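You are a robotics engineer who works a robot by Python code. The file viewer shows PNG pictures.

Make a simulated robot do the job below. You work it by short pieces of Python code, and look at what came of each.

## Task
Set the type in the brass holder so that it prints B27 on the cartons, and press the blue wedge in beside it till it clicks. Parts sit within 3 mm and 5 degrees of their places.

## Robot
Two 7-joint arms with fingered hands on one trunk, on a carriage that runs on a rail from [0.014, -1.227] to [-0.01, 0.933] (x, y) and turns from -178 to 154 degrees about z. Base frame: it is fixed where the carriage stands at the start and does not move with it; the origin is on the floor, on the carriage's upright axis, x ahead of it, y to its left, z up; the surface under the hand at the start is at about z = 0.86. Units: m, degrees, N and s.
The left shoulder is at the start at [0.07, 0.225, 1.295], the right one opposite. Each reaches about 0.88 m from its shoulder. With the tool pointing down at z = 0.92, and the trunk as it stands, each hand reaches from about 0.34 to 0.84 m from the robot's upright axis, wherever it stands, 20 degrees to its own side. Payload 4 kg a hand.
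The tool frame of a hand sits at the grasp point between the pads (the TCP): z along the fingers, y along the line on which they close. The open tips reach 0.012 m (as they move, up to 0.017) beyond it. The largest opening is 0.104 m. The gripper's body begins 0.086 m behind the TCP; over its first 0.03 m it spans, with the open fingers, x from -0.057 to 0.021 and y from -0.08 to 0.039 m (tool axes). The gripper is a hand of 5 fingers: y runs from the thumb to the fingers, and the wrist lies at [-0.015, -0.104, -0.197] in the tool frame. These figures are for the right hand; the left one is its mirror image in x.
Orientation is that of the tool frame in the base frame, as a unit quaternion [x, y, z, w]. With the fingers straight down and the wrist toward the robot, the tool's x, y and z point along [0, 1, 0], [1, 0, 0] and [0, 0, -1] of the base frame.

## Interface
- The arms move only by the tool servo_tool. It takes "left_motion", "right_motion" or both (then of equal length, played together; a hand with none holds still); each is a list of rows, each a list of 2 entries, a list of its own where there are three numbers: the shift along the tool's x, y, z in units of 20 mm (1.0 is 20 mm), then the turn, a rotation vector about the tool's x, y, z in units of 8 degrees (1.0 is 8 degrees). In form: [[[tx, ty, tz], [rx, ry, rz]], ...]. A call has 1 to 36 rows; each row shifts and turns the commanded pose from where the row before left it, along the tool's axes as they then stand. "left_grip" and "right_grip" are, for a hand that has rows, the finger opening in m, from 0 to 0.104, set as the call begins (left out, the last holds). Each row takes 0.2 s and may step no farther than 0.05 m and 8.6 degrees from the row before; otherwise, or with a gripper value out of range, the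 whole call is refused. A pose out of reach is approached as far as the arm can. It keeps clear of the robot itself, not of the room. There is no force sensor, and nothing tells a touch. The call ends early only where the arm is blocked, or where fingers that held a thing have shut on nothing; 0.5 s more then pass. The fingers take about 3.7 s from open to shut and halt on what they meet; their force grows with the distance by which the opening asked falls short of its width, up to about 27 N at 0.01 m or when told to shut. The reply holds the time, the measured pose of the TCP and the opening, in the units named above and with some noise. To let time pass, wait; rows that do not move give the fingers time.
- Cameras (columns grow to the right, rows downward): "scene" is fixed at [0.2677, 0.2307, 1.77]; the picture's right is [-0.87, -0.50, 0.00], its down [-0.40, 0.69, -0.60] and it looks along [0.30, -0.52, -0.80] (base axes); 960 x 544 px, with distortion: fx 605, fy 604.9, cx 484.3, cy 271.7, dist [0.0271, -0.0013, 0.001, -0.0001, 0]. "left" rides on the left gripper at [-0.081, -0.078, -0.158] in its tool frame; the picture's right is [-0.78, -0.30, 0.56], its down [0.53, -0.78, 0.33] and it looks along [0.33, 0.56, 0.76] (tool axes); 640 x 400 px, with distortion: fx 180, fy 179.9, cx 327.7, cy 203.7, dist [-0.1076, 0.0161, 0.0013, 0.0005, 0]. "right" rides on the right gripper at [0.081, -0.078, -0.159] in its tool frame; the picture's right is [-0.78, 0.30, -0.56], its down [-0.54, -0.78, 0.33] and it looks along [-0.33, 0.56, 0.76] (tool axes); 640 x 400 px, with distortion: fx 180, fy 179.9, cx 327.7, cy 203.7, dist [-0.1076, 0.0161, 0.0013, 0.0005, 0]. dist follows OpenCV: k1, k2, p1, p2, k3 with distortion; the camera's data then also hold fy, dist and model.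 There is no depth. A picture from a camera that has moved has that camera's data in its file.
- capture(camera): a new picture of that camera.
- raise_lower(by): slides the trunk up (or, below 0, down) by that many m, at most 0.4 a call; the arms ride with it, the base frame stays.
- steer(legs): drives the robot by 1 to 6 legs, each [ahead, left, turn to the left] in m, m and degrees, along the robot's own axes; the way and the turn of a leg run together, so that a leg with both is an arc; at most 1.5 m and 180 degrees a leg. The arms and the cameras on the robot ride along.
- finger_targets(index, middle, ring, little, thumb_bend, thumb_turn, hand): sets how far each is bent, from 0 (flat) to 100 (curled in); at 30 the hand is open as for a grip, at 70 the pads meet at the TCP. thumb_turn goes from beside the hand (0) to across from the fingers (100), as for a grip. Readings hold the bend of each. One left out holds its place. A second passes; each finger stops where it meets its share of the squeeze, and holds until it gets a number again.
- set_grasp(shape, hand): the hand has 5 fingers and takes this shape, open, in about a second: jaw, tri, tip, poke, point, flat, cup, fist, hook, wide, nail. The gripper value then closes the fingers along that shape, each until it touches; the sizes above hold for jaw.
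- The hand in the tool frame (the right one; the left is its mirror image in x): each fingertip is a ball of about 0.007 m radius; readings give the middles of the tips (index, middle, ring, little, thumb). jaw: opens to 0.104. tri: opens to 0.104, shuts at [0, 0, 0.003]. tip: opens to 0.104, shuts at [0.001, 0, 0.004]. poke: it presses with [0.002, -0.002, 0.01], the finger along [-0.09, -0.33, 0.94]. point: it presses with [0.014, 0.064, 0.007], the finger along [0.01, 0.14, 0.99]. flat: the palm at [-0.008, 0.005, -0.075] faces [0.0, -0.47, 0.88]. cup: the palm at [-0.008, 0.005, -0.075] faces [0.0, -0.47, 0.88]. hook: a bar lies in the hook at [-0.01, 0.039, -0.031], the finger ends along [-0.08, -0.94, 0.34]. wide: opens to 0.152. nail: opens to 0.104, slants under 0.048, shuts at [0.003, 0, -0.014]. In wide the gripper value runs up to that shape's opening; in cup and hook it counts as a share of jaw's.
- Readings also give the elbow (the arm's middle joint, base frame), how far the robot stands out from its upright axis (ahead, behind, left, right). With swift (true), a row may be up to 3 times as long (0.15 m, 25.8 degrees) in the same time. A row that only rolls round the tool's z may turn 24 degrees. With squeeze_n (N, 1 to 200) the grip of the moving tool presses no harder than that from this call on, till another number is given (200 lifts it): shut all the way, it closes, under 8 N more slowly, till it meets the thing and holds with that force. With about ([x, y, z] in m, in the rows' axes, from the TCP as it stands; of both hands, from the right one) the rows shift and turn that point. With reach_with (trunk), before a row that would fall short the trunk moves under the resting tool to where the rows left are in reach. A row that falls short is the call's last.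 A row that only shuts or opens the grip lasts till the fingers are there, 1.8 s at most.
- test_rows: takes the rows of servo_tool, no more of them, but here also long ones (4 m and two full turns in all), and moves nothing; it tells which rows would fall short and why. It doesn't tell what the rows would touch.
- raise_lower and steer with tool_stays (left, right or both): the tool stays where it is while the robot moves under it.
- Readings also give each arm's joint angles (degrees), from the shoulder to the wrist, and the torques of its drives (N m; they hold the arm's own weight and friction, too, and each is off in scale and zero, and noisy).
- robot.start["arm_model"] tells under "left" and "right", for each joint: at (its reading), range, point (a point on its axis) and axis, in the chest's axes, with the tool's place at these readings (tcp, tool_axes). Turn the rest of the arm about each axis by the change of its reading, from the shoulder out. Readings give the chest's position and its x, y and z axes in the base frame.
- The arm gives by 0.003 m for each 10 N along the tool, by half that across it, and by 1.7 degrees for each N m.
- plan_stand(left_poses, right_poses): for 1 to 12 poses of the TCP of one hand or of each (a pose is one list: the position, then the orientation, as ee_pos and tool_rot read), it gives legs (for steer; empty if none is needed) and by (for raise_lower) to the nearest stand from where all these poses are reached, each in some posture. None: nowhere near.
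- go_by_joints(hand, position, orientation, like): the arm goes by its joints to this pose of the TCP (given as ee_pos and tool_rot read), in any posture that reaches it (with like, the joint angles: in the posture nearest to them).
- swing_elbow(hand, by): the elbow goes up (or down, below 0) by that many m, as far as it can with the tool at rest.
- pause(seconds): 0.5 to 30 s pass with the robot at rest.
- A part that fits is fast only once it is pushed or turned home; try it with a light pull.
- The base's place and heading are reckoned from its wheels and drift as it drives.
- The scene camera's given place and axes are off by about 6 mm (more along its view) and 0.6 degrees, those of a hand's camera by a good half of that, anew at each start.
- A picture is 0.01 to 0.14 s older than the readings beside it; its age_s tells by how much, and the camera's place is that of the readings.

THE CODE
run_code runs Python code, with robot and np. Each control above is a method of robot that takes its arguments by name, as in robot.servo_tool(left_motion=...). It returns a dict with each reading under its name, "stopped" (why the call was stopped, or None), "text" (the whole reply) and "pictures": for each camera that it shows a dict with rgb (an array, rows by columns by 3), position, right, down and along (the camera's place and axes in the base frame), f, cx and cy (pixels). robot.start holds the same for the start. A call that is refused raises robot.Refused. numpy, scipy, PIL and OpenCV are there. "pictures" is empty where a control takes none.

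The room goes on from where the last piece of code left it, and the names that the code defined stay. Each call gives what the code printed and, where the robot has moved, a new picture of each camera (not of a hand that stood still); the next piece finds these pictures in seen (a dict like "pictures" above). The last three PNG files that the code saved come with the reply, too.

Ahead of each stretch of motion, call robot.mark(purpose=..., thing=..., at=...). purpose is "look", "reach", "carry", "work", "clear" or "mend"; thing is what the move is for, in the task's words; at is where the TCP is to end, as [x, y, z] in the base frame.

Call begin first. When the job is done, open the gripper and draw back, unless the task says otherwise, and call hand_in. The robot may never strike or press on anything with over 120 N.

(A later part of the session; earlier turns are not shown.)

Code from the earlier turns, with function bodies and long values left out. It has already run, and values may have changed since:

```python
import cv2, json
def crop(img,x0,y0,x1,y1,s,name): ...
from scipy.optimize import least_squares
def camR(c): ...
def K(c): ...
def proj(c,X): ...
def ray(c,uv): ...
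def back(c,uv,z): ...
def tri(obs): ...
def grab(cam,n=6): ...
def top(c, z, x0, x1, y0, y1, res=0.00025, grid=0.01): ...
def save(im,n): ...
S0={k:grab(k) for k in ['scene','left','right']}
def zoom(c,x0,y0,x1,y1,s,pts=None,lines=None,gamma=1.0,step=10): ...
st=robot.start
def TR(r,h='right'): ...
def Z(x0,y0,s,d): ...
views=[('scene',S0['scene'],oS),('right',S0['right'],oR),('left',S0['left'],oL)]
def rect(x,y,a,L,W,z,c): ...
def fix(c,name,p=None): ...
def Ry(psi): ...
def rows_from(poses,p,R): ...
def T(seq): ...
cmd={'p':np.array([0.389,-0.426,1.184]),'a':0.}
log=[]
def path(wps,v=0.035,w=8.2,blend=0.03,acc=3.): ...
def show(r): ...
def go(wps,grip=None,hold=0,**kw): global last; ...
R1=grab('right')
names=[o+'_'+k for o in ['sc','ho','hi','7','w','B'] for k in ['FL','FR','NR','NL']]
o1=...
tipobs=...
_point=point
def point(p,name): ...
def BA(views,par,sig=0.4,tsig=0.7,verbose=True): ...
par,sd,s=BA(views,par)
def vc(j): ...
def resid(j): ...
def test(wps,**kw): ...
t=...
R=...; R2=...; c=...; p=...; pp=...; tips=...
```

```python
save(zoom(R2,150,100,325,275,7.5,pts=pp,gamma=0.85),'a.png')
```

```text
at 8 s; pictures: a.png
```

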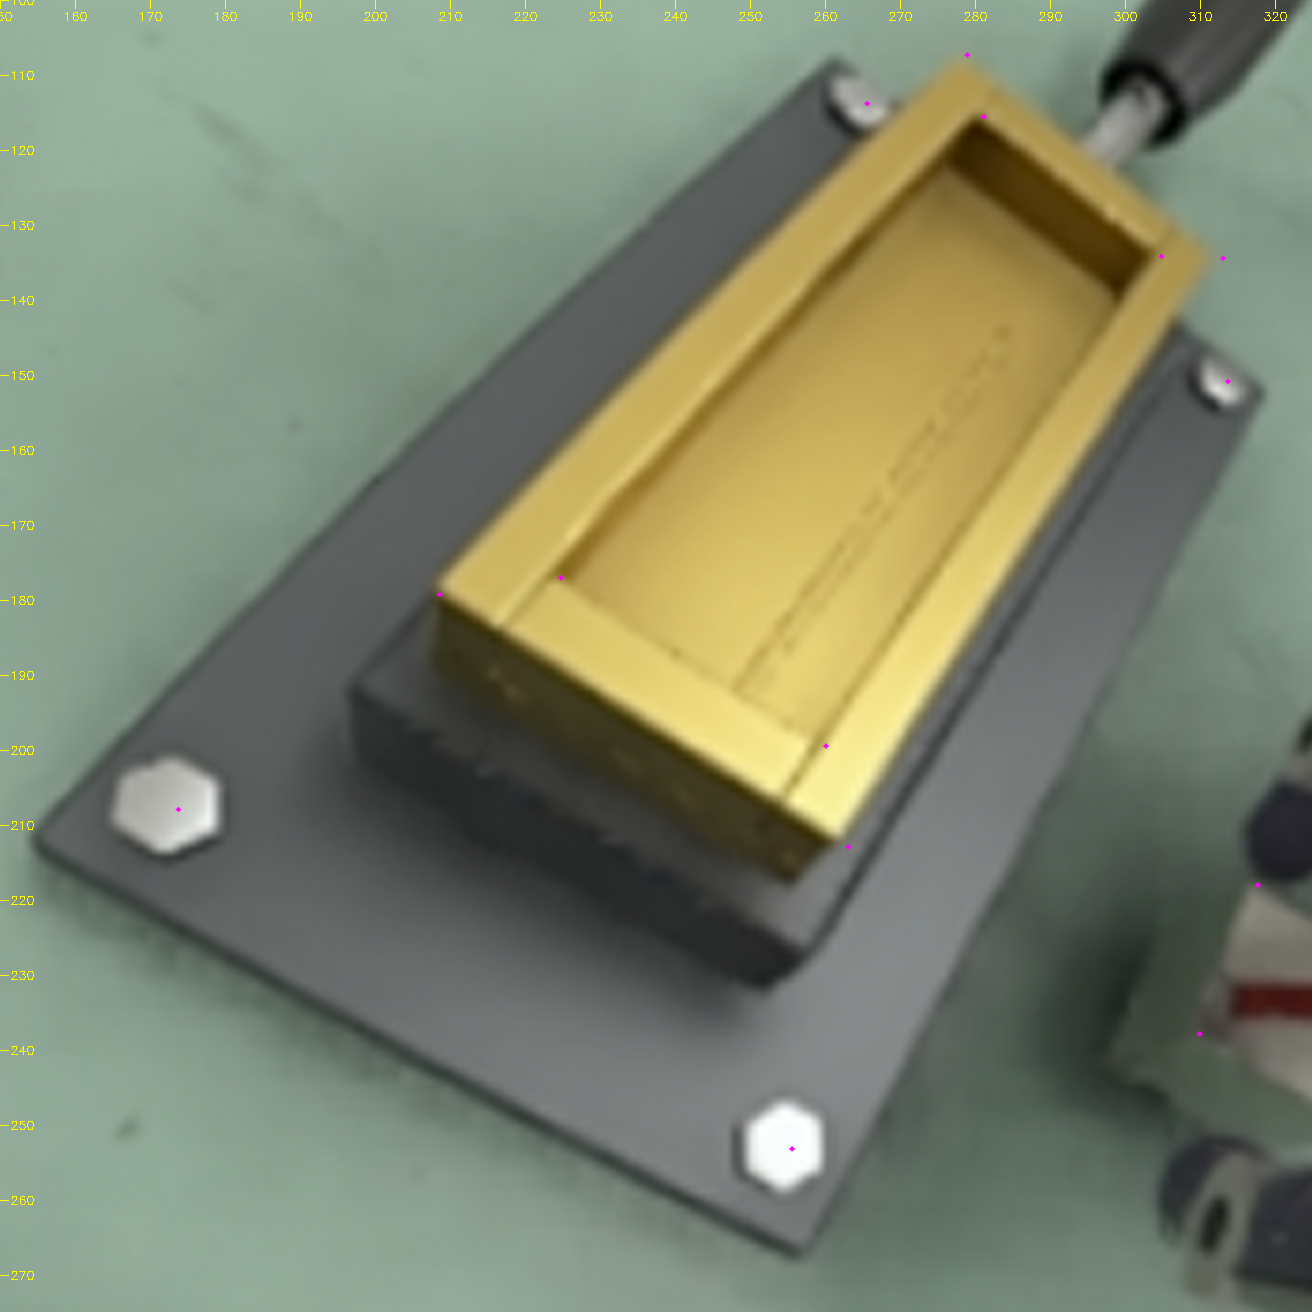

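```python
from scipy.ndimage import map_coordinates
o2={**Z(150,100,7.5,{'sc_FL':(166,805),'sc_NL':(784,1146),'sc_NR':(1219,379),'sc_FR':(858,102),'ho_FL':(434,592),'ho_NL':(840,842),'ho_NR':(1211,255),'ho_FR':(961,56),'hi_FL':(554,576),'hi_NL':(819,746),'hi_NR':(1156,253),'hi_FR':(975,114),'hf_FR':(946,161),'hf_NR':(1117,303)}),
 **Z(280,120,8,{'7_FR':(297,781),'7_NR':(463,884),'7_FL':(237,938),'7_NL':(422,1048),'w_FR':(517,39),'w_NR':(629,119),'w_NL':(617,175),'w_FL':(503,92),'w_FLb':(437,153),'w_NLb':(543,228),'7_FLb':(141,975)})}
views.append(('right',R2,o2))
tipobs+=[(R2,last,0,np.array([280+333/8,120+737/8])),(R2,last,1,np.array([280+429/8,120+795/8]))]
edges={}
def ring(o): return [(o+'_FL',o+'_FR'),(o+'_FR',o+'_NR'),(o+'_NR',o+'_NL'),(o+'_NL',o+'_FL')]
def find_edges(c,elist,p=None,rng=1.5,thr=8,step=3.):
    p=p or par
    img=c['rgb'].astype(float);out=[]
    for e in elist:
        A,B=point(p,e[0]),point(p,e[1]);t0,t1=(e[2],e[3]) if len(e)>2 else (0,1)
        L=np.linalg.norm(proj(c,A)-proj(c,B));m=2.5/L
        t0=max(t0,m);t1=min(t1,1-m)
        if t1<=t0: continue
        for t in np.linspace(t0,t1,max(2,min(10,int(L*(t1-t0)/step)+1))):
            u=proj(c,A+(B-A)*t);d=proj(c,A+(B-A)*(t+0.01))-u;d/=np.linalg.norm(d);n=np.array([-d[1],d[0]])
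            if not(4<u[0]<img.shape[1]-5 and 4<u[1]<img.shape[0]-5): continue
            ss=np.arange(-rng-0.6,rng+0.61,0.1)
            G=u+ss[:,None,None]*n+np.linspace(-1.2,1.2,5)[None,:,None]*d
            x0,y0=max(0,int(u[0])-12),max(0,int(u[1])-12);sub=img[y0:y0+25,x0:x0+25]
            pr=np.stack([map_coordinates(sub[...,k],[G[...,1]-y0,G[...,0]-x0],order=3,mode='nearest').mean(1) for k in range(3)],1)
            g=np.linalg.norm(pr[10:]-pr[:-10],axis=1);s2=ss[5:-5];i=g.argmax()
            if g[i]>thr and 0<i<len(g)-1: out.append((e[0],e[1],t,u+n*s2[i],n))
    return out
def BA(views,par,sig=0.45,esig=0.35,tsig=0.8,verbose=True,free=None,only=None):
    par=dict(par)
    for j in range(len(views)):
        for i in range(6): par.setdefault('v%d_%d'%(j,i),0.)
    keys=free or list(par)
    def res(x):
        p=dict(par);p.update(zip(keys,x));r=[];cache={}
        def pt(k):
            if k not in cache: cache[k]=point(p,k)
            return cache[k]
        for j,(n,c,o) in enumerate(views):
            if only is not None and j not in only: continue
            cc=fix(fix(c,n,p),'v%d_'%j,p)
            if o: r+=list(((proj(cc,np.array([pt(k) for k in o]))-np.array(list(o.values())))/sig).ravel())
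            E=edges.get(j)
            if E:
                uv=proj(cc,np.array([pt(a)*(1-t)+pt(b)*t for a,b,t,_,_ in E]))
                r+=list(((uv-np.array([e[3] for e in E]))*np.array([e[4] for e in E])).sum(1)/esig)
            r+=[p['v%d_%d'%(j,i)]/((0.0006 if i<3 else 0.0015)*(0.01 if n=='scene' else 1)) for i in range(6)]
        if only is None:
            for c,rr,i,uv in tipobs:
                q,R=TR(rr); r+=list((proj(fix(c,'right',p),q+R@np.array(rr['right_fingertips'][i]))-uv)/tsig)
            for n,s in [('scene',1),('right',.6),('left',.6)]:
                r+=[p[n+str(i)]/(s*(0.005,0.005,0.01,0.008,0.008,0.008)[i]) for i in range(6)]
        r+=[p[k]/0.05 for k in keys if k.endswith('tu') or k.endswith('tv')]
        return np.array(r)
    s=least_squares(res,[par[k] for k in keys],x_scale=0.01,loss='soft_l1',f_scale=1.5,max_nfev=25,ftol=1e-5)
    sd=np.sqrt(np.diag(np.linalg.pinv(s.jac.T@s.jac)))
    p=dict(par);p.update(zip(keys,s.x));sd=dict(zip(keys,sd))
    if verbose:
        print('rms',np.sqrt(np.mean(s.fun**2)))
        print('; '.join('%s %.4f(%.1f)'%(k,p[k],sd[k]*1e3) for k in keys if k[0]!='v' and k[:4] not in('scen','left')))
    return p,sd,s
def tcp_est(j):
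    n,c,o=views[j]; c0=fix(c,n); c1=vc(j); q,R=TR(c['r'])
    D=camR(c1).T@camR(c0)
    return c1['position']+D@(q-c0['position']),D@R
par,sd,s=BA(views,par,verbose=False)
EL={0:ring('ho')+ring('7')+ring('2')+ring('w')+ring('P'),1:ring('ho')+ring('7')+ring('2'),2:ring('ho')+ring('2')+ring('P')+ring('B')[1:],
    3:ring('ho')+[('7_FL','7_FR'),('7_FR','7_NR'),('7_FL','7_NL',0,0.6)]+ring('w')+ring('B')[2:],4:ring('ho')+[('7_FL','7_FR'),('7_FR','7_NR',0,0.7),('7_FL','7_NL',0.3,1)]+ring('w')}
for j in EL: edges[j]=find_edges(vc(j),EL[j])
par,sd,s=BA(views,par)
for j in (3,4): print(tcp_est(j)[0],TR(views[j][1]['r'])[0])
```

```text
rms 0.8186720660427497
zt 0.8617(1.4); hx 0.5234(0.7); hy -0.2715(0.8); ha 0.0083(3.5); hz 0.9083(1.2); hoL 0.0446(0.2); hoW 0.1068(0.4); hiL 0.0303(0.3); hiW 0.0910(0.5); scL 0.0762(0.4); scW 0.1494(0.6); scz 0.8694(1.4); tL 0.0297(0.1); tW 0.0235(0.1); tH 0.0246(0.5); wL 0.0297(0.3); wW 0.0179(0.3); wH 0.0218(0.5); Pz 0.8898(1.4); 7x 0.4340(0.7); 7y -0.2419(0.8); 7a 0.0278(8.0); 2x 0.4014(1.0); 2y -0.0809(1.1); 2a 0.8486(7.4); Bx 0.6679(1.0); By -0.2189(1.0); Ba 0.3509(7.3); Px 0.5419(1.0); Py -0.0809(1.1); Pa -0.0598(10.0); wx 0.4511(0.7); wy -0.4183(0.9); wa 0.1615(12.9); right0 0.0029(0.6); right1 0.0003(0.7); right2 0.0072(1.4); right3 -0.0126(3.0); right4 -0.0016(2.0); right5 -0.0001(2.8); hf 0.8974(1.4)
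[ 0.44016111 -0.24184852  0.93469561] [ 0.4398 -0.2417  0.9348]
[ 0.43474143 -0.24015916  0.88500127] [ 0.4352 -0.2405  0.8849]
at 8 s; pictures: none, as the robot has not moved
```

```python
r=go([],grip=0.0,hold=1,squeeze_n=10)
R3=grab('right');R3['r']=last
save(zoom(R3,285,190,365,280,12,gamma=0.7),'b.png')
```

```text
1 rows
stopped None t 9.6 pos [ 0.4353 -0.2408  0.8851] err mm [ 1.1 -0.4 -1.7] rot err [-0.23 -0.23  0.18]
  opening 0.0203
  bend [63.0, 63.0, 99.0, 100.0, 62.0, 100.0]
  fingertips [[0.0091, 0.0172, 0.004], [-0.0096, 0.0157, 0.0031], [-0.0241, -0.0066, -0.0624], [-0.0366, -0.0088, -0.0664], [0.0002, -0.0182, 0.0028]]
  joint angles [80.3, 35.9, -117.3, 109.2, 62.9, -98.9, 170.1]
  joint torques [11.69, 1.39, 6.28, 1.3, -0.18, -0.75, 0.09]
  elbow [0.3504, -0.4075, 1.2352]
  chest [0.0005, -0.0005, 1.2931] left [0.6258, 0.0013, 1.0773]
at 10 s; pictures: scene, right, b.png
```

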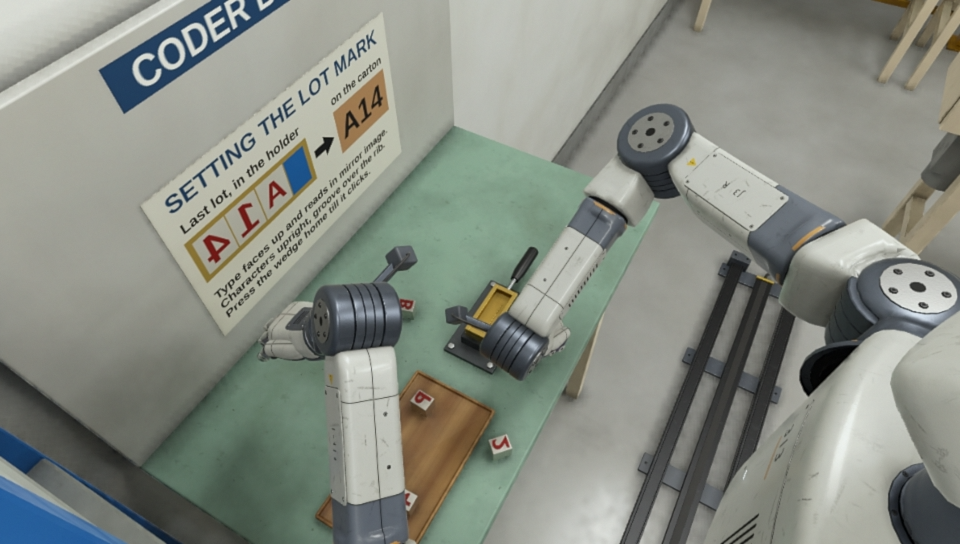

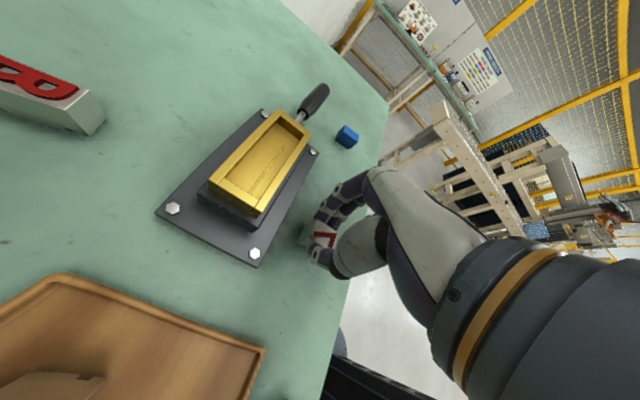

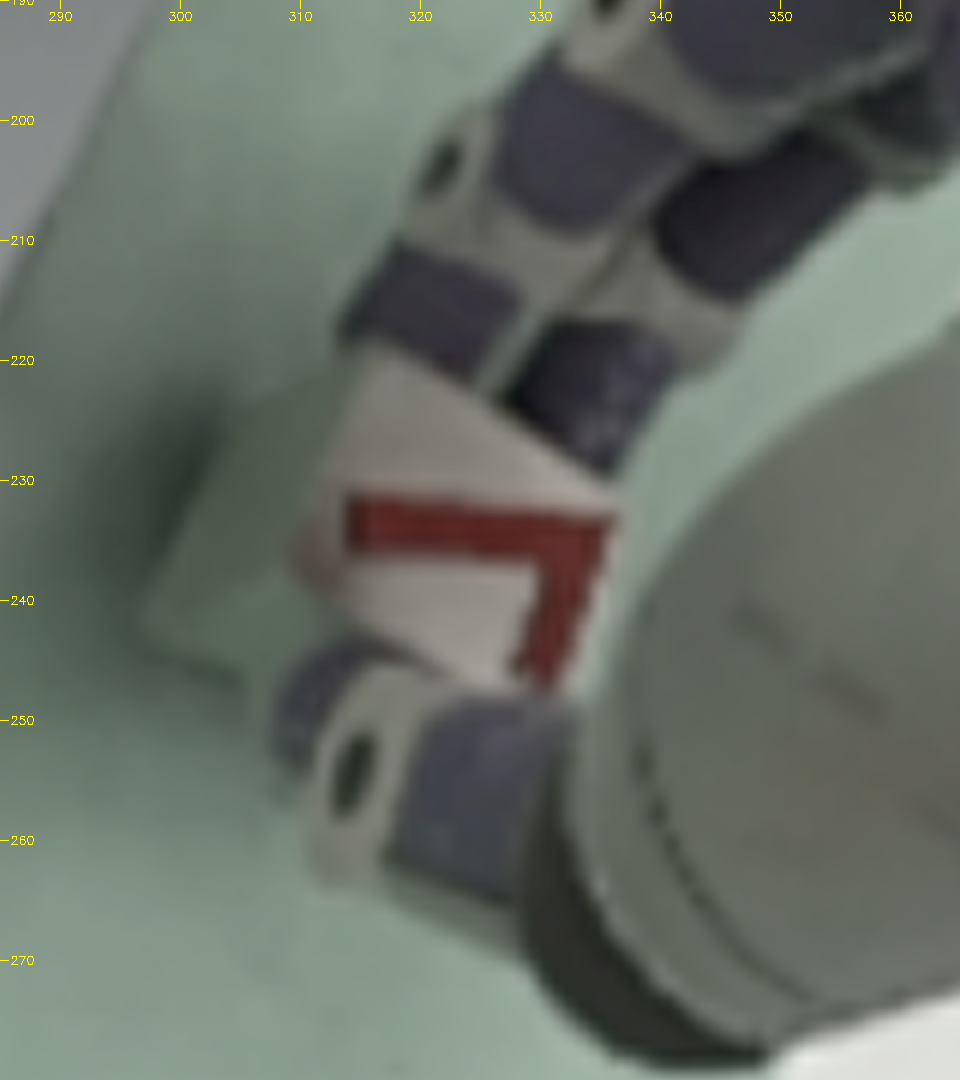

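```python
robot.mark(purpose='carry',thing='type 7',at=[0.523,-0.2386,0.921])
r=go([([0.4342,-0.2404,0.925],-88.8),([0.44,-0.2404,0.96],-70),([0.523,-0.2386,0.96],91.5),([0.523,-0.2386,0.940],91.5)],v=0.02,blend=0.015)
R4=grab('right');R4['r']=last
L4=grab('left');S4=grab('scene')
save(zoom(R4,270,180,390,310,9,gamma=0.7),'a.png')
save(zoom(L4,490,170,640,300,7,gamma=0.9),'b.png')
```

```text
27 rows
stopped stopped in row 8 (right hand): the held thing left the tool; the commanded pose is now the measured one t 11.5 pos [ 0.447  -0.2408  0.9586] err mm [-76.   -2.2  18.6] rot err [  -0.3    -0.31 -144.52]
  opening 0.0012
  bend [68.0, 70.0, 95.0, 96.0, 69.0, 100.0]
  fingertips [[0.0094, 0.0079, 0.004], [-0.0088, 0.0059, 0.0037], [-0.0252, -0.0071, -0.056], [-0.0356, -0.0087, -0.0615], [-0.0004, -0.0097, 0.0026]]
  joint angles [92.7, 44.2, -121.4, 125.4, 49.5, -93.9, 141.8]
  joint torques [11.23, 1.64, 6.19, 1.31, -0.55, -0.44, 0.09]
  elbow [0.3247, -0.4488, 1.2948]
  chest [0.0001, -0.0007, 1.2925] left [0.6255, 0.0011, 1.0776]
time_s: 11.5
left_ee_pos: [0.6255, 0.0011, 1.0776]
left_tool_rot: [0.707, 0.707, 0.001, 0.001]
left_opening: 0.1037
left_shape: jaw
left_bend: [30.0, 30.0, 30.0, 30.0, 30.0, 97.0]
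left_fingertips: [[-0.0055, 0.0575, 0.0029], [0.0103, 0.0592, 0.0039], [0.0279, 0.0601, 0.0005], [0.0427, 0.0572, -0.019], [-0.0007, -0.06, 0.0007]]
left_joint angles: [53.5, 2.9, -42.2, 89.5, 13.4, -99.7, 42.9]
left_joint torques: [16.56, -3.04, 4.21, 4.83, -0.71, 0.46, -0.11]
left_elbow: [0.3519, 0.2303, 1.103]
right_ee_pos: [0.447, -0.2408, 0.9586]
right_tool_rot: [0.948, 0.317, -0.002, 0.002]
right_opening: 0.0012
right_shape: tri
right_bend: [68.0, 70.0, 95.0, 96.0, 69.0, 100.0]
right_fingertips: [[0.0094, 0.0079, 0.004], [-0.0088, 0.0059, 0.0037], [-0.0252, -0.0071, -0.056], [-0.0356, -0.0087, -0.0615], [-0.0004, -0.0097, 0.0026]]
right_joint angles: [92.7, 44.2, -121.4, 125.4, 49.5, -93.9, 141.8]
right_joint torques: [11.23, 1.64, 6.19, 1.31, -0.55, -0.44, 0.09]
right_elbow: [0.3247, -0.4488, 1.2948]
right joints allow a turn about the tool's z of: [40.0, -90.0]
trunk travel left (down, up): [-0.789, 0.151]
robot x, y, heading: [0.0006, -0.0024, -0.1]
stands out: [0.701, 0.228, 1.154, 1.448]
chest position: [0.0001, -0.0007, 1.2925]
chest axes: [[1.0, 0.0, 0.0002], [0.0, 1.0, 0.0002], [-0.0002, -0.0002, 1.0]]
stopped in row 8 (right hand): the held thing left the tool; the commanded pose is now the measured one
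at 12 s; pictures: scene, right, a.png, b.png
```

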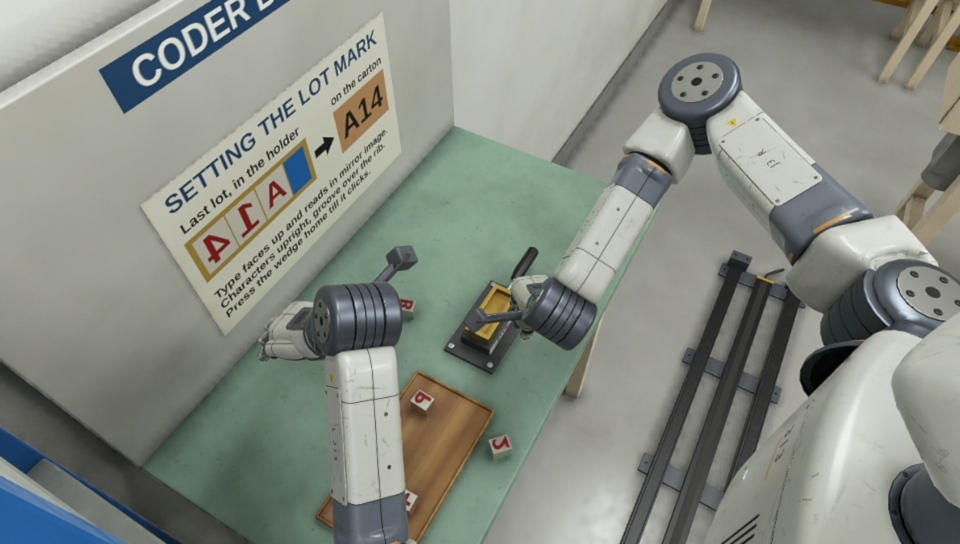

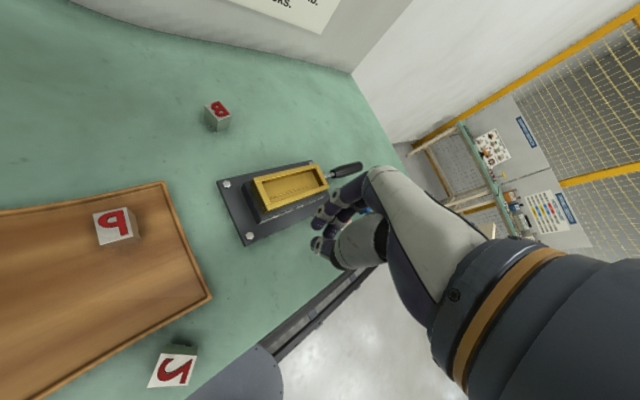

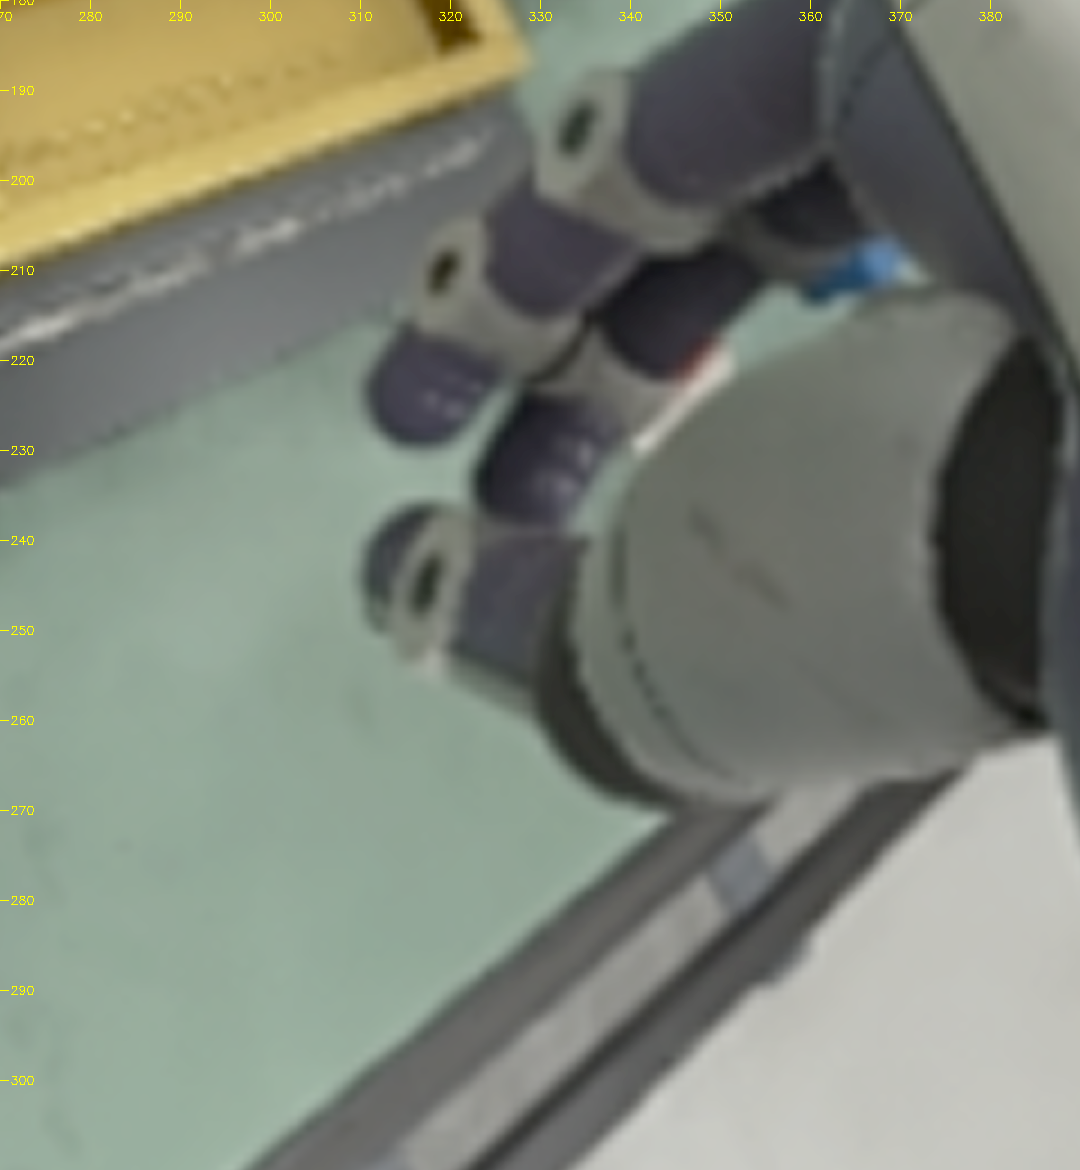

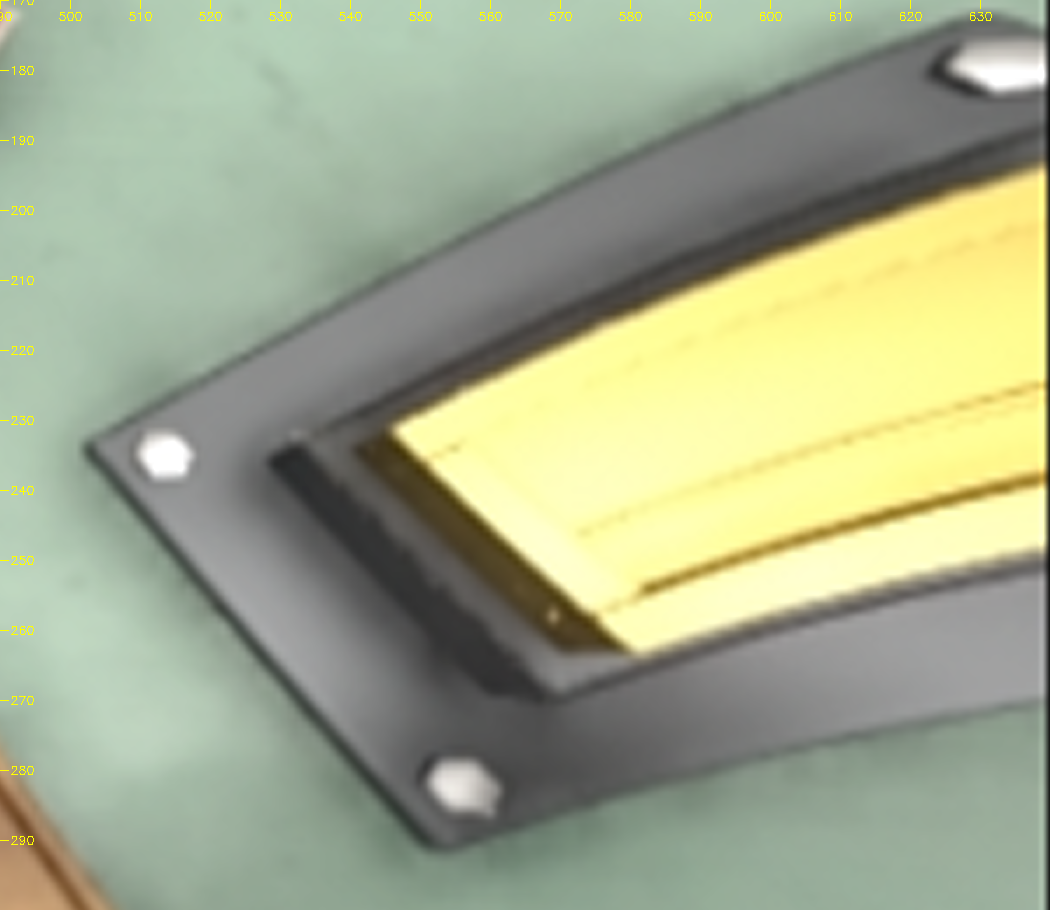

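```python
p,R=TR(last)
print(back(fix(R4,'right'),[[351,219],[341,230]],0.885))
views.append(('right',R4,{}))
for i in range(6): par['v5_%d'%i]=0.
names=[o+'_'+k for o in ['sc','ho','hi','2','P','w','B'] for k in ['FL','FR','NR','NL']]
pp=proj(vc(5),np.array([point(par,k) for k in names]))
save(zoom(R4,195,95,340,255,8,pts=pp,gamma=0.8),'a.png')
save(zoom(R4,85,200,215,395,6,pts=pp,gamma=0.8),'b.png')
save(zoom(S4,480,250,620,380,7,gamma=0.8),'c.png')
```

```text
[[ 0.44166007 -0.35787903  0.885     ]
 [ 0.4343374  -0.3260435   0.885     ]]
at 12 s; pictures: a.png, b.png, c.png
```

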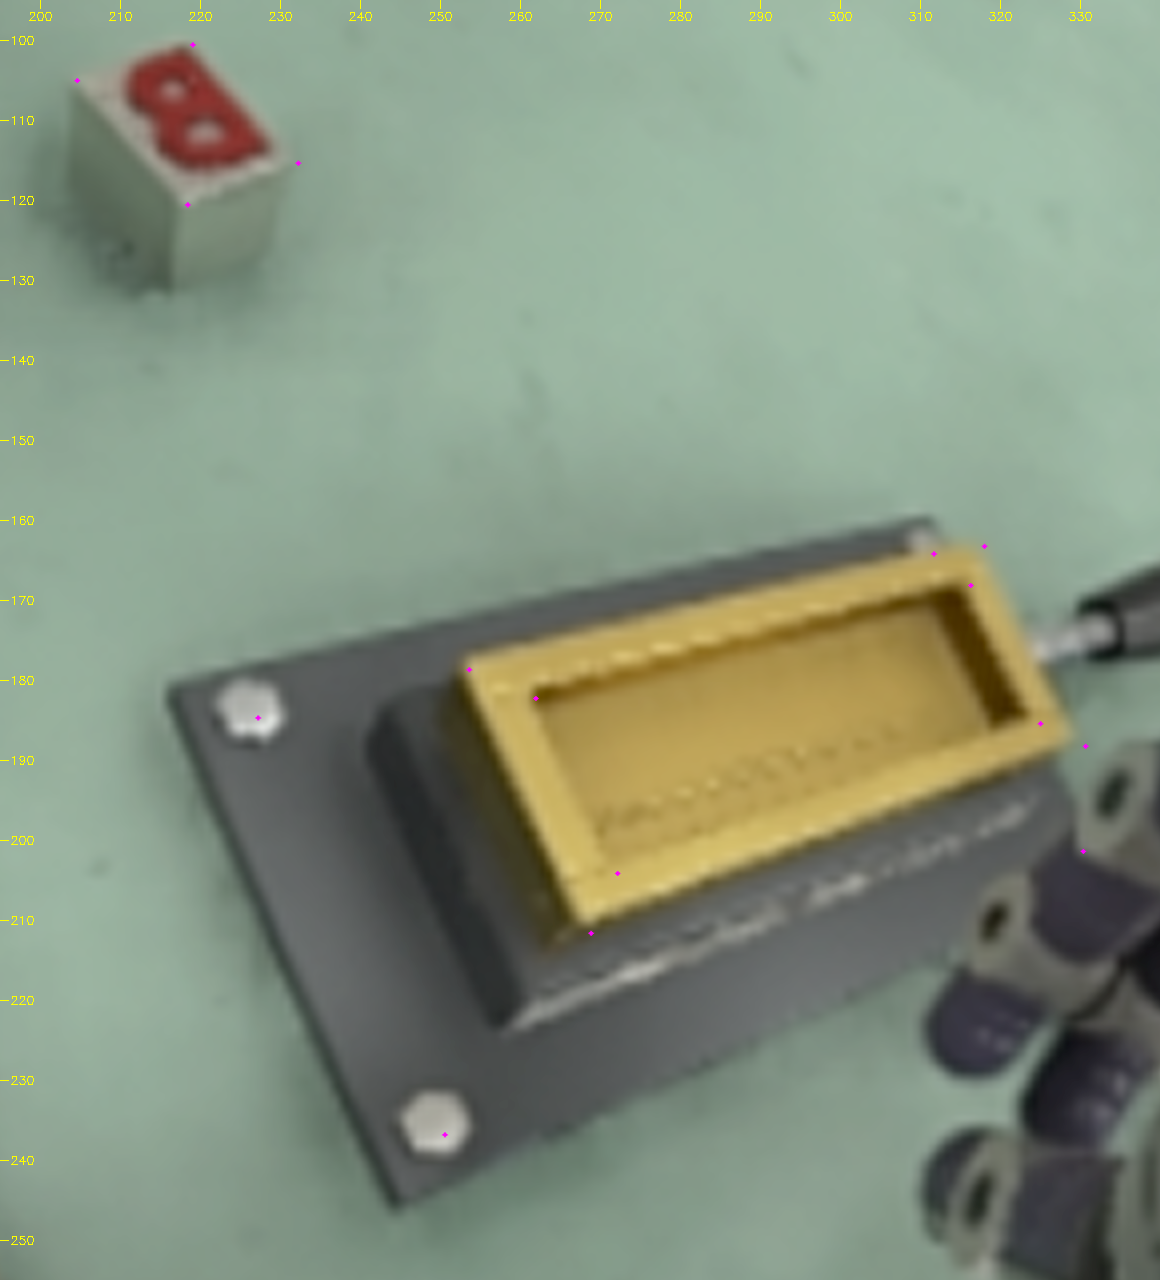

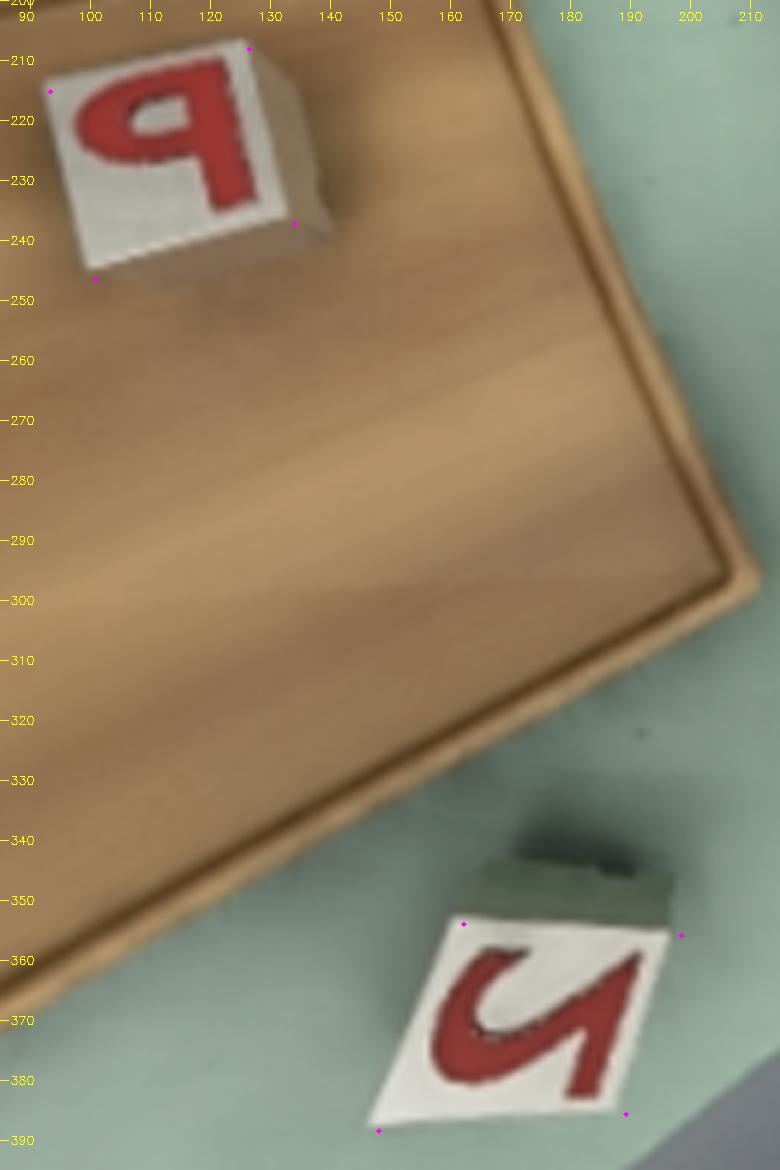

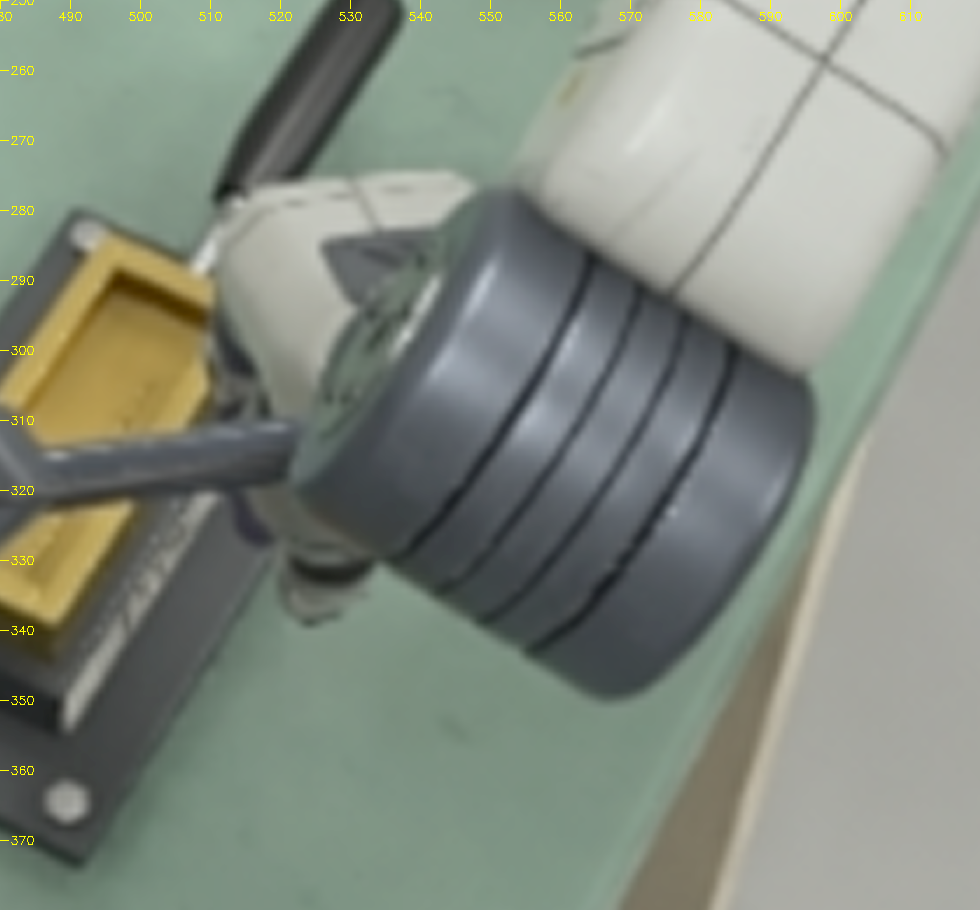

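```python
o4={**Z(195,95,8,{'sc_FL':(251,710),'sc_NL':(435,1123),'ho_FL':(459,660),'ho_NL':(583,927),'ho_NR':(1075,738),'ho_FR':(973,542),'hi_FL':(528,692),'hi_NR':(1031,717),'hi_FR':(962,583)}),
    **Z(195,95,8,{'B_FL':(68,80),'B_NL':(180,205),'B_NR':(292,163),'B_NLb':(171,292)}),
    **Z(85,200,6,{'P_FL':(42,82),'P_FR':(246,38),'P_NR':(290,216),'P_NL':(88,271),'2_FR':(451,916),'2_NR':(671,931),'2_NL':(614,1110),'2_FL':(367,1125),'2_NRb':(676,876)})}
views[5]=('right',R4,o4)
tipobs+=[(R4,last,0,np.array([195+975/8,95+1025/8]))]
par,sd,s=BA(views,par,verbose=False)
edges[5]=find_edges(vc(5),ring('ho')+ring('2')+ring('P'))
par,sd,s=BA(views,par)
for j in (3,4,5): print(tcp_est(j)[0],TR(views[j][1]['r'])[0],[round(par['v%d_%d'%(j,i)],4) for i in range(6)])
# commanded pose is now the measured one (with its slight tilt)
p,R=TR(last)
cmd['p']=p.copy();cmd['a']=float(np.degrees(np.arctan2(R[1,1],R[0,1])));cmd['R']=R
def go(wps,grip=None,hold=0,**kw):
    global last
    ex={k:kw.pop(k) for k in ['squeeze_n'] if k in kw}
    Q=path(wps,**kw) if wps else np.zeros((0,4))
    rows=rows_from([(q[:3],Ry(q[3])) for q in Q],cmd['p'],cmd['R'])+[[[0,0,0],[0,0,0]]]*hold
    if grip is not None: ex['right_grip']=grip
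    r=robot.servo_tool(right_motion=rows,**ex)
    if len(Q): cmd['p']=Q[-1,:3].copy();cmd['a']=float(Q[-1,3]);cmd['R']=Ry(cmd['a'])
    print(len(rows),'rows');show(r);last=r;log.append((cmd['p'].copy(),cmd['a'],r))
    if r['stopped']:
        p,R=TR(r);cmd['p']=p.copy();cmd['a']=float(np.degrees(np.arctan2(R[1,1],R[0,1])));cmd['R']=R
    return r
print(cmd)
robot.mark(purpose='mend',thing='type 7',at=[0.445,-0.34,0.945])
r=go([([0.44,-0.345,0.945],-45)],grip=0.05,v=0.025)
R5=grab('right');R5['r']=last
save(zoom(R5,260,190,380,300,9,gamma=0.7),'a.png')
```

```text
rms 0.8112425200640278
zt 0.8624(1.3); hx 0.5239(0.6); hy -0.2705(0.8); ha 0.0092(3.4); hz 0.9092(1.1); hoL 0.0445(0.2); hoW 0.1069(0.4); hiL 0.0302(0.3); hiW 0.0910(0.5); scL 0.0760(0.4); scW 0.1493(0.6); scz 0.8705(1.3); tL 0.0296(0.1); tW 0.0236(0.1); tH 0.0246(0.4); wL 0.0297(0.3); wW 0.0179(0.3); wH 0.0221(0.5); Pz 0.8904(1.2); 7x 0.4345(0.6); 7y -0.2411(0.8); 7a 0.0282(7.9); 2x 0.4017(0.9); 2y -0.0798(1.0); 2a 0.8455(5.1); Bx 0.6682(0.9); By -0.2179(1.0); Ba 0.3543(7.0); Px 0.5424(0.9); Py -0.0800(1.0); Pa -0.0611(5.6); wx 0.4517(0.7); wy -0.4177(0.9); wa 0.1617(13.1); right0 0.0028(0.5); right1 0.0011(0.6); right2 0.0058(1.4); right3 -0.0096(2.5); right4 -0.0002(1.8); right5 0.0004(2.7); hf 0.8983(1.3)
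[ 0.44048535 -0.2418259   0.9343533 ] [ 0.4398 -0.2417  0.9348] [np.float64(-0.0007), np.float64(-0.0004), np.float64(0.0002), np.float64(-0.0004), np.float64(-0.0005), np.float64(-0.0011)]
[ 0.43508844 -0.24022843  0.88473522] [ 0.4352 -0.2405  0.8849] [np.float64(-0.0), np.float64(0.0002), np.float64(0.0), np.float64(-0.0005), np.float64(-0.0002), np.float64(0.0005)]
[ 0.44599735 -0.24107449  0.95914636] [ 0.447  -0.2408  0.9586] [np.float64(0.0008), np.float64(0.0007), np.float64(-0.0003), np.float64(0.0005), np.float64(0.001), np.float64(0.0001)]
{'p': array([ 0.447 , -0.2408,  0.9586]), 'a': -53.02098088391086, 'R': array([[ 0.79885328,  0.60152061, -0.00252602],
       [ 0.6015046 , -0.79885328, -0.00506405],
       [-0.00506405,  0.00252602, -0.99998399]])}
7 rows
stopped None t 13.4 pos [ 0.4415 -0.3451  0.9445] err mm [ 1.5 -0.1 -0.5] rot err [-0.04  0.11 -0.18]
  opening 0.0503
  bend [51.0, 51.0, 95.0, 96.0, 51.0, 100.0]
  fingertips [[0.0082, 0.0319, 0.0035], [-0.0088, 0.0319, 0.004], [-0.0253, -0.0065, -0.0548], [-0.0356, -0.0087, -0.0615], [0.0002, -0.033, 0.0026]]
  joint angles [89.9, 67.4, -122.0, 127.1, 34.3, -81.2, 120.1]
  joint torques [9.02, 0.96, 6.34, 1.71, -0.63, -0.49, 0.15]
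  elbow [0.218, -0.5307, 1.2836]
  chest [0.0006, 0.0001, 1.2943] left [0.6258, 0.0015, 1.0772]
at 13 s; pictures: scene, right, a.png
```

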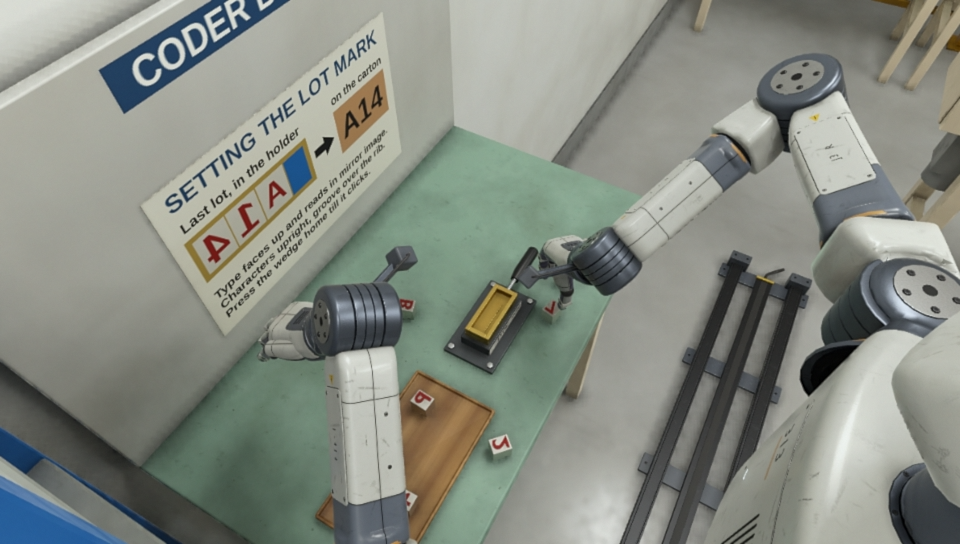

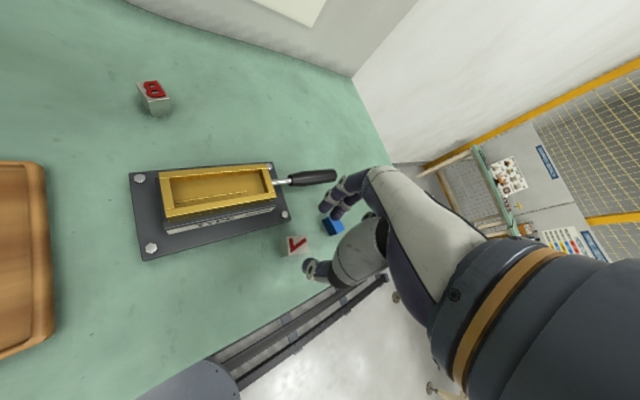

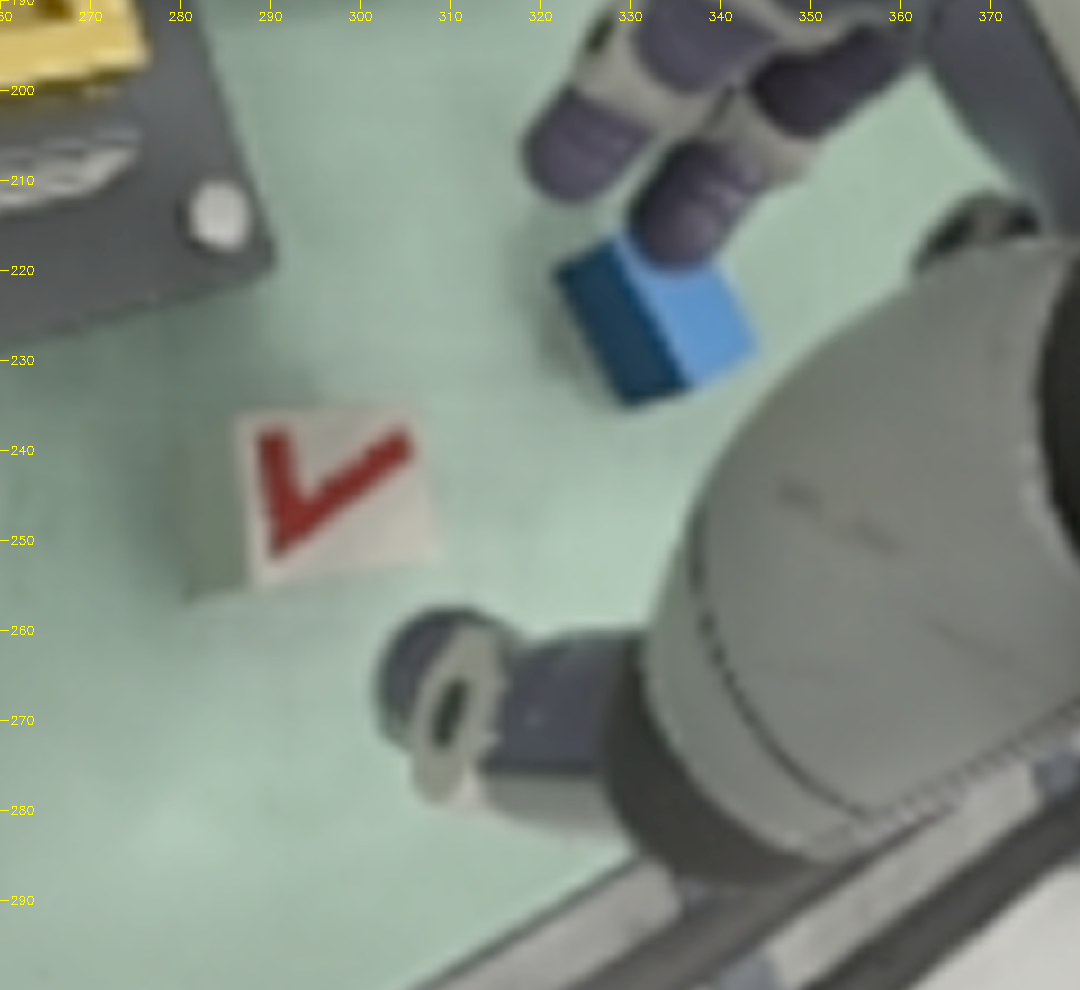

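```python
def add_view(c,pts={},el=None,name='right',objs=()):
    views.append((name,c,dict(pts)));j=len(views)-1
    global par
    for i in range(6): par['v%d_%d'%(j,i)]=0.
    free=['v%d_%d'%(j,i) for i in range(6)]+list(objs)
    if pts: par,_,_=BA(views,par,verbose=False,free=free,only=[j])
    for rng in (2.5,1.2):
        edges[j]=find_edges(vc(j),el or ring('ho'),rng=rng)
        par,sd,s=BA(views,par,verbose=(rng<2),free=free,only=[j])
    if name=='right': print('view',j,'tcp est-read mm',np.round((tcp_est(j)[0]-TR(c['r'])[0])*1e3,1))
    return j
par.update({'7bx':0.447,'7by':-0.34,'7ba':1.4})
j=add_view(R5,Z(260,190,9,{'7b_FR':(237,414),'7b_NR':(414,405),'7b_NL':(440,557),'7b_FL':(250,589),'7b_FLb':(190,599),'sc_NR':(219,214),'w_NR':(761,350),'w_NL':(693,389),'w_NLb':(624,411),'w_FLb':(552,271)}),ring('ho')+ring('7b'),objs=['7bx','7by','7ba'])
def boxlines(o,p=None):
    p=p or par;L=[(point(p,a),point(p,b)) for a,b in ring(o)]+[(point(p,a+'b'),point(p,b+'b')) for a,b in ring(o)]
    return L+[(point(p,a),point(p,a+'b')) for a,b in ring(o)]
def balls(im,c,r,x0,y0,s,rad=0.007):
    q,R=TR(r)
    for i in (0,1,4):
        X=q+R@np.array(r['right_fingertips'][i]);u=(proj(c,X)-[x0,y0])*s
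        cv2.circle(im,tuple(u.round().astype(int)),int(rad*180/((X-c['position'])@c['along'])*s),(255,0,255),1,cv2.LINE_AA)
    return im
c=fix(R3,'right')
save(balls(zoom(c,290,205,350,270,14,lines=boxlines('7'),gamma=0.6),c,R3['r'],290,205,14),'a.png')
S5=grab('scene');c=fix(S5,'scene')
save(zoom(c,515,225,605,330,9,lines=boxlines('7b'),gamma=0.8),'b.png')
```

```text
rms 0.8194769008147265
7bx 0.4415(0.2); 7by -0.3419(0.2); 7ba 1.3529(11.9)
view 6 tcp est-read mm [-0.4  0.1  1.2]
at 13 s; pictures: a.png, b.png
```

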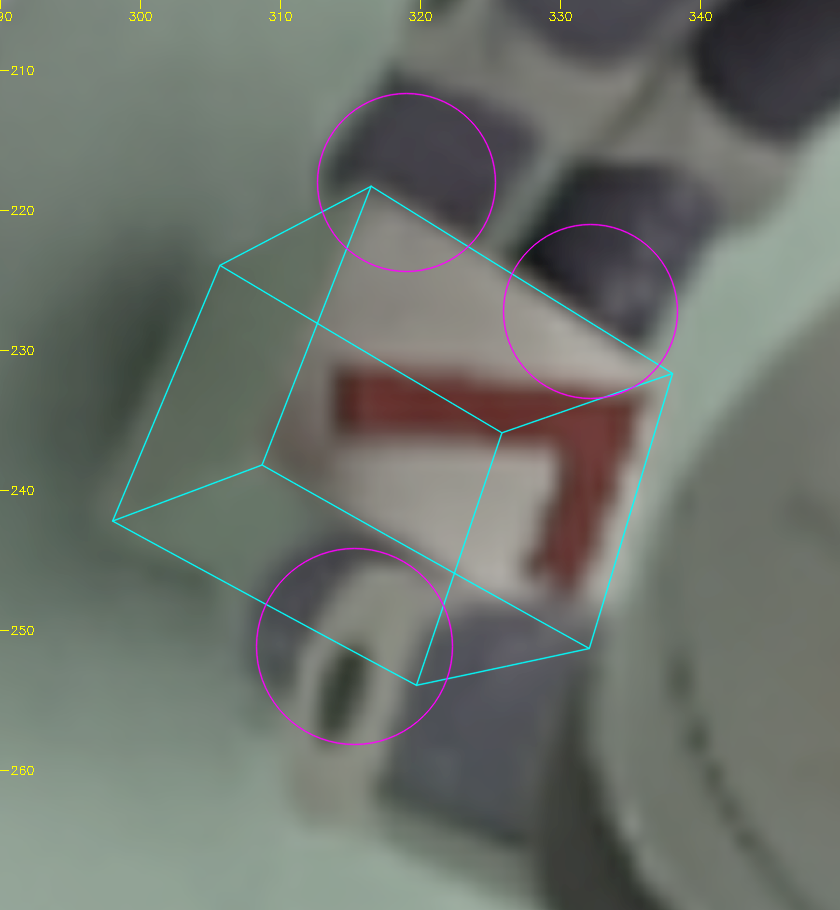

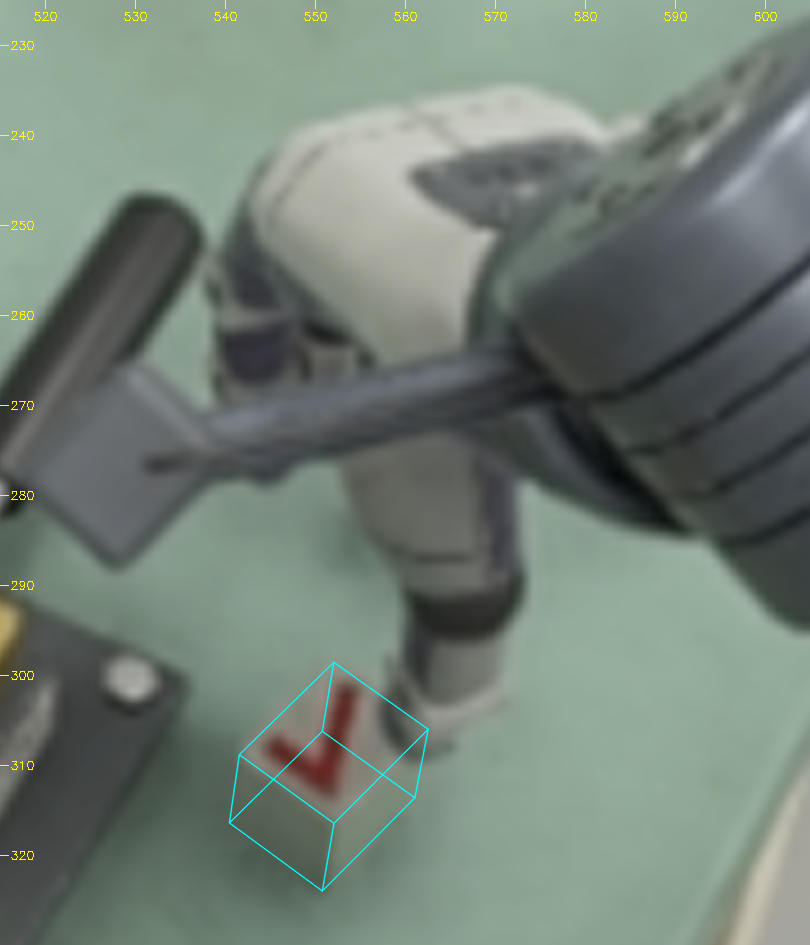

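```python
robot.mark(purpose='mend',thing='type 7',at=[0.4415,-0.3419,0.8805])
t=test([([0.441,-0.342,0.918],77.5),([0.441,-0.342,0.88],77.5),([0.441,-0.342,0.95],77.5),([0.523,-0.238,0.95],0.5),([0.523,-0.238,0.92],0.5)],blend=0.01)
r=go([([0.441,-0.342,0.918],77.5),([0.441,-0.342,0.903],77.5)],grip=0.044,v=0.012,blend=0.005)
R6=grab('right');R6['r']=last
c=fix(R6,'right')
save(balls(zoom(c,280,190,360,280,11,lines=boxlines('7b'),gamma=0.6),c,last,280,190,11),'a.png')
```

```text
30 every row is in reach
right fingertips at the last pose, as now bent (base frame): [[0.556, -0.229, 0.915], [0.556, -0.246, 0.915], [0.517, -0.263, 0.974], [0.515, -0.274, 0.981], [0.491, -0.238, 0.916]]
18 rows
stopped None t 17.6 pos [ 0.4414 -0.3418  0.9042] err mm [0.4 0.2 1.2] rot err [ 0.23 -0.02  0.33]
  opening 0.0448
  bend [53.0, 53.0, 95.0, 96.0, 52.0, 100.0]
  fingertips [[0.0076, 0.0299, 0.0043], [-0.0086, 0.0282, 0.0041], [-0.0253, -0.0065, -0.0548], [-0.0368, -0.008, -0.0609], [0.0003, -0.0304, 0.0028]]
  joint angles [81.6, 73.6, -114.0, 96.6, 127.6, -43.2, -81.6]
  joint torques [8.33, 2.46, 7.91, 0.26, 0.5, -0.01, 0.1]
  elbow [0.1776, -0.5441, 1.2714]
  chest [-0.0014, 0.0004, 1.2922] left [0.6258, 0.0014, 1.0774]
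at 18 s; pictures: scene, right, a.png
```

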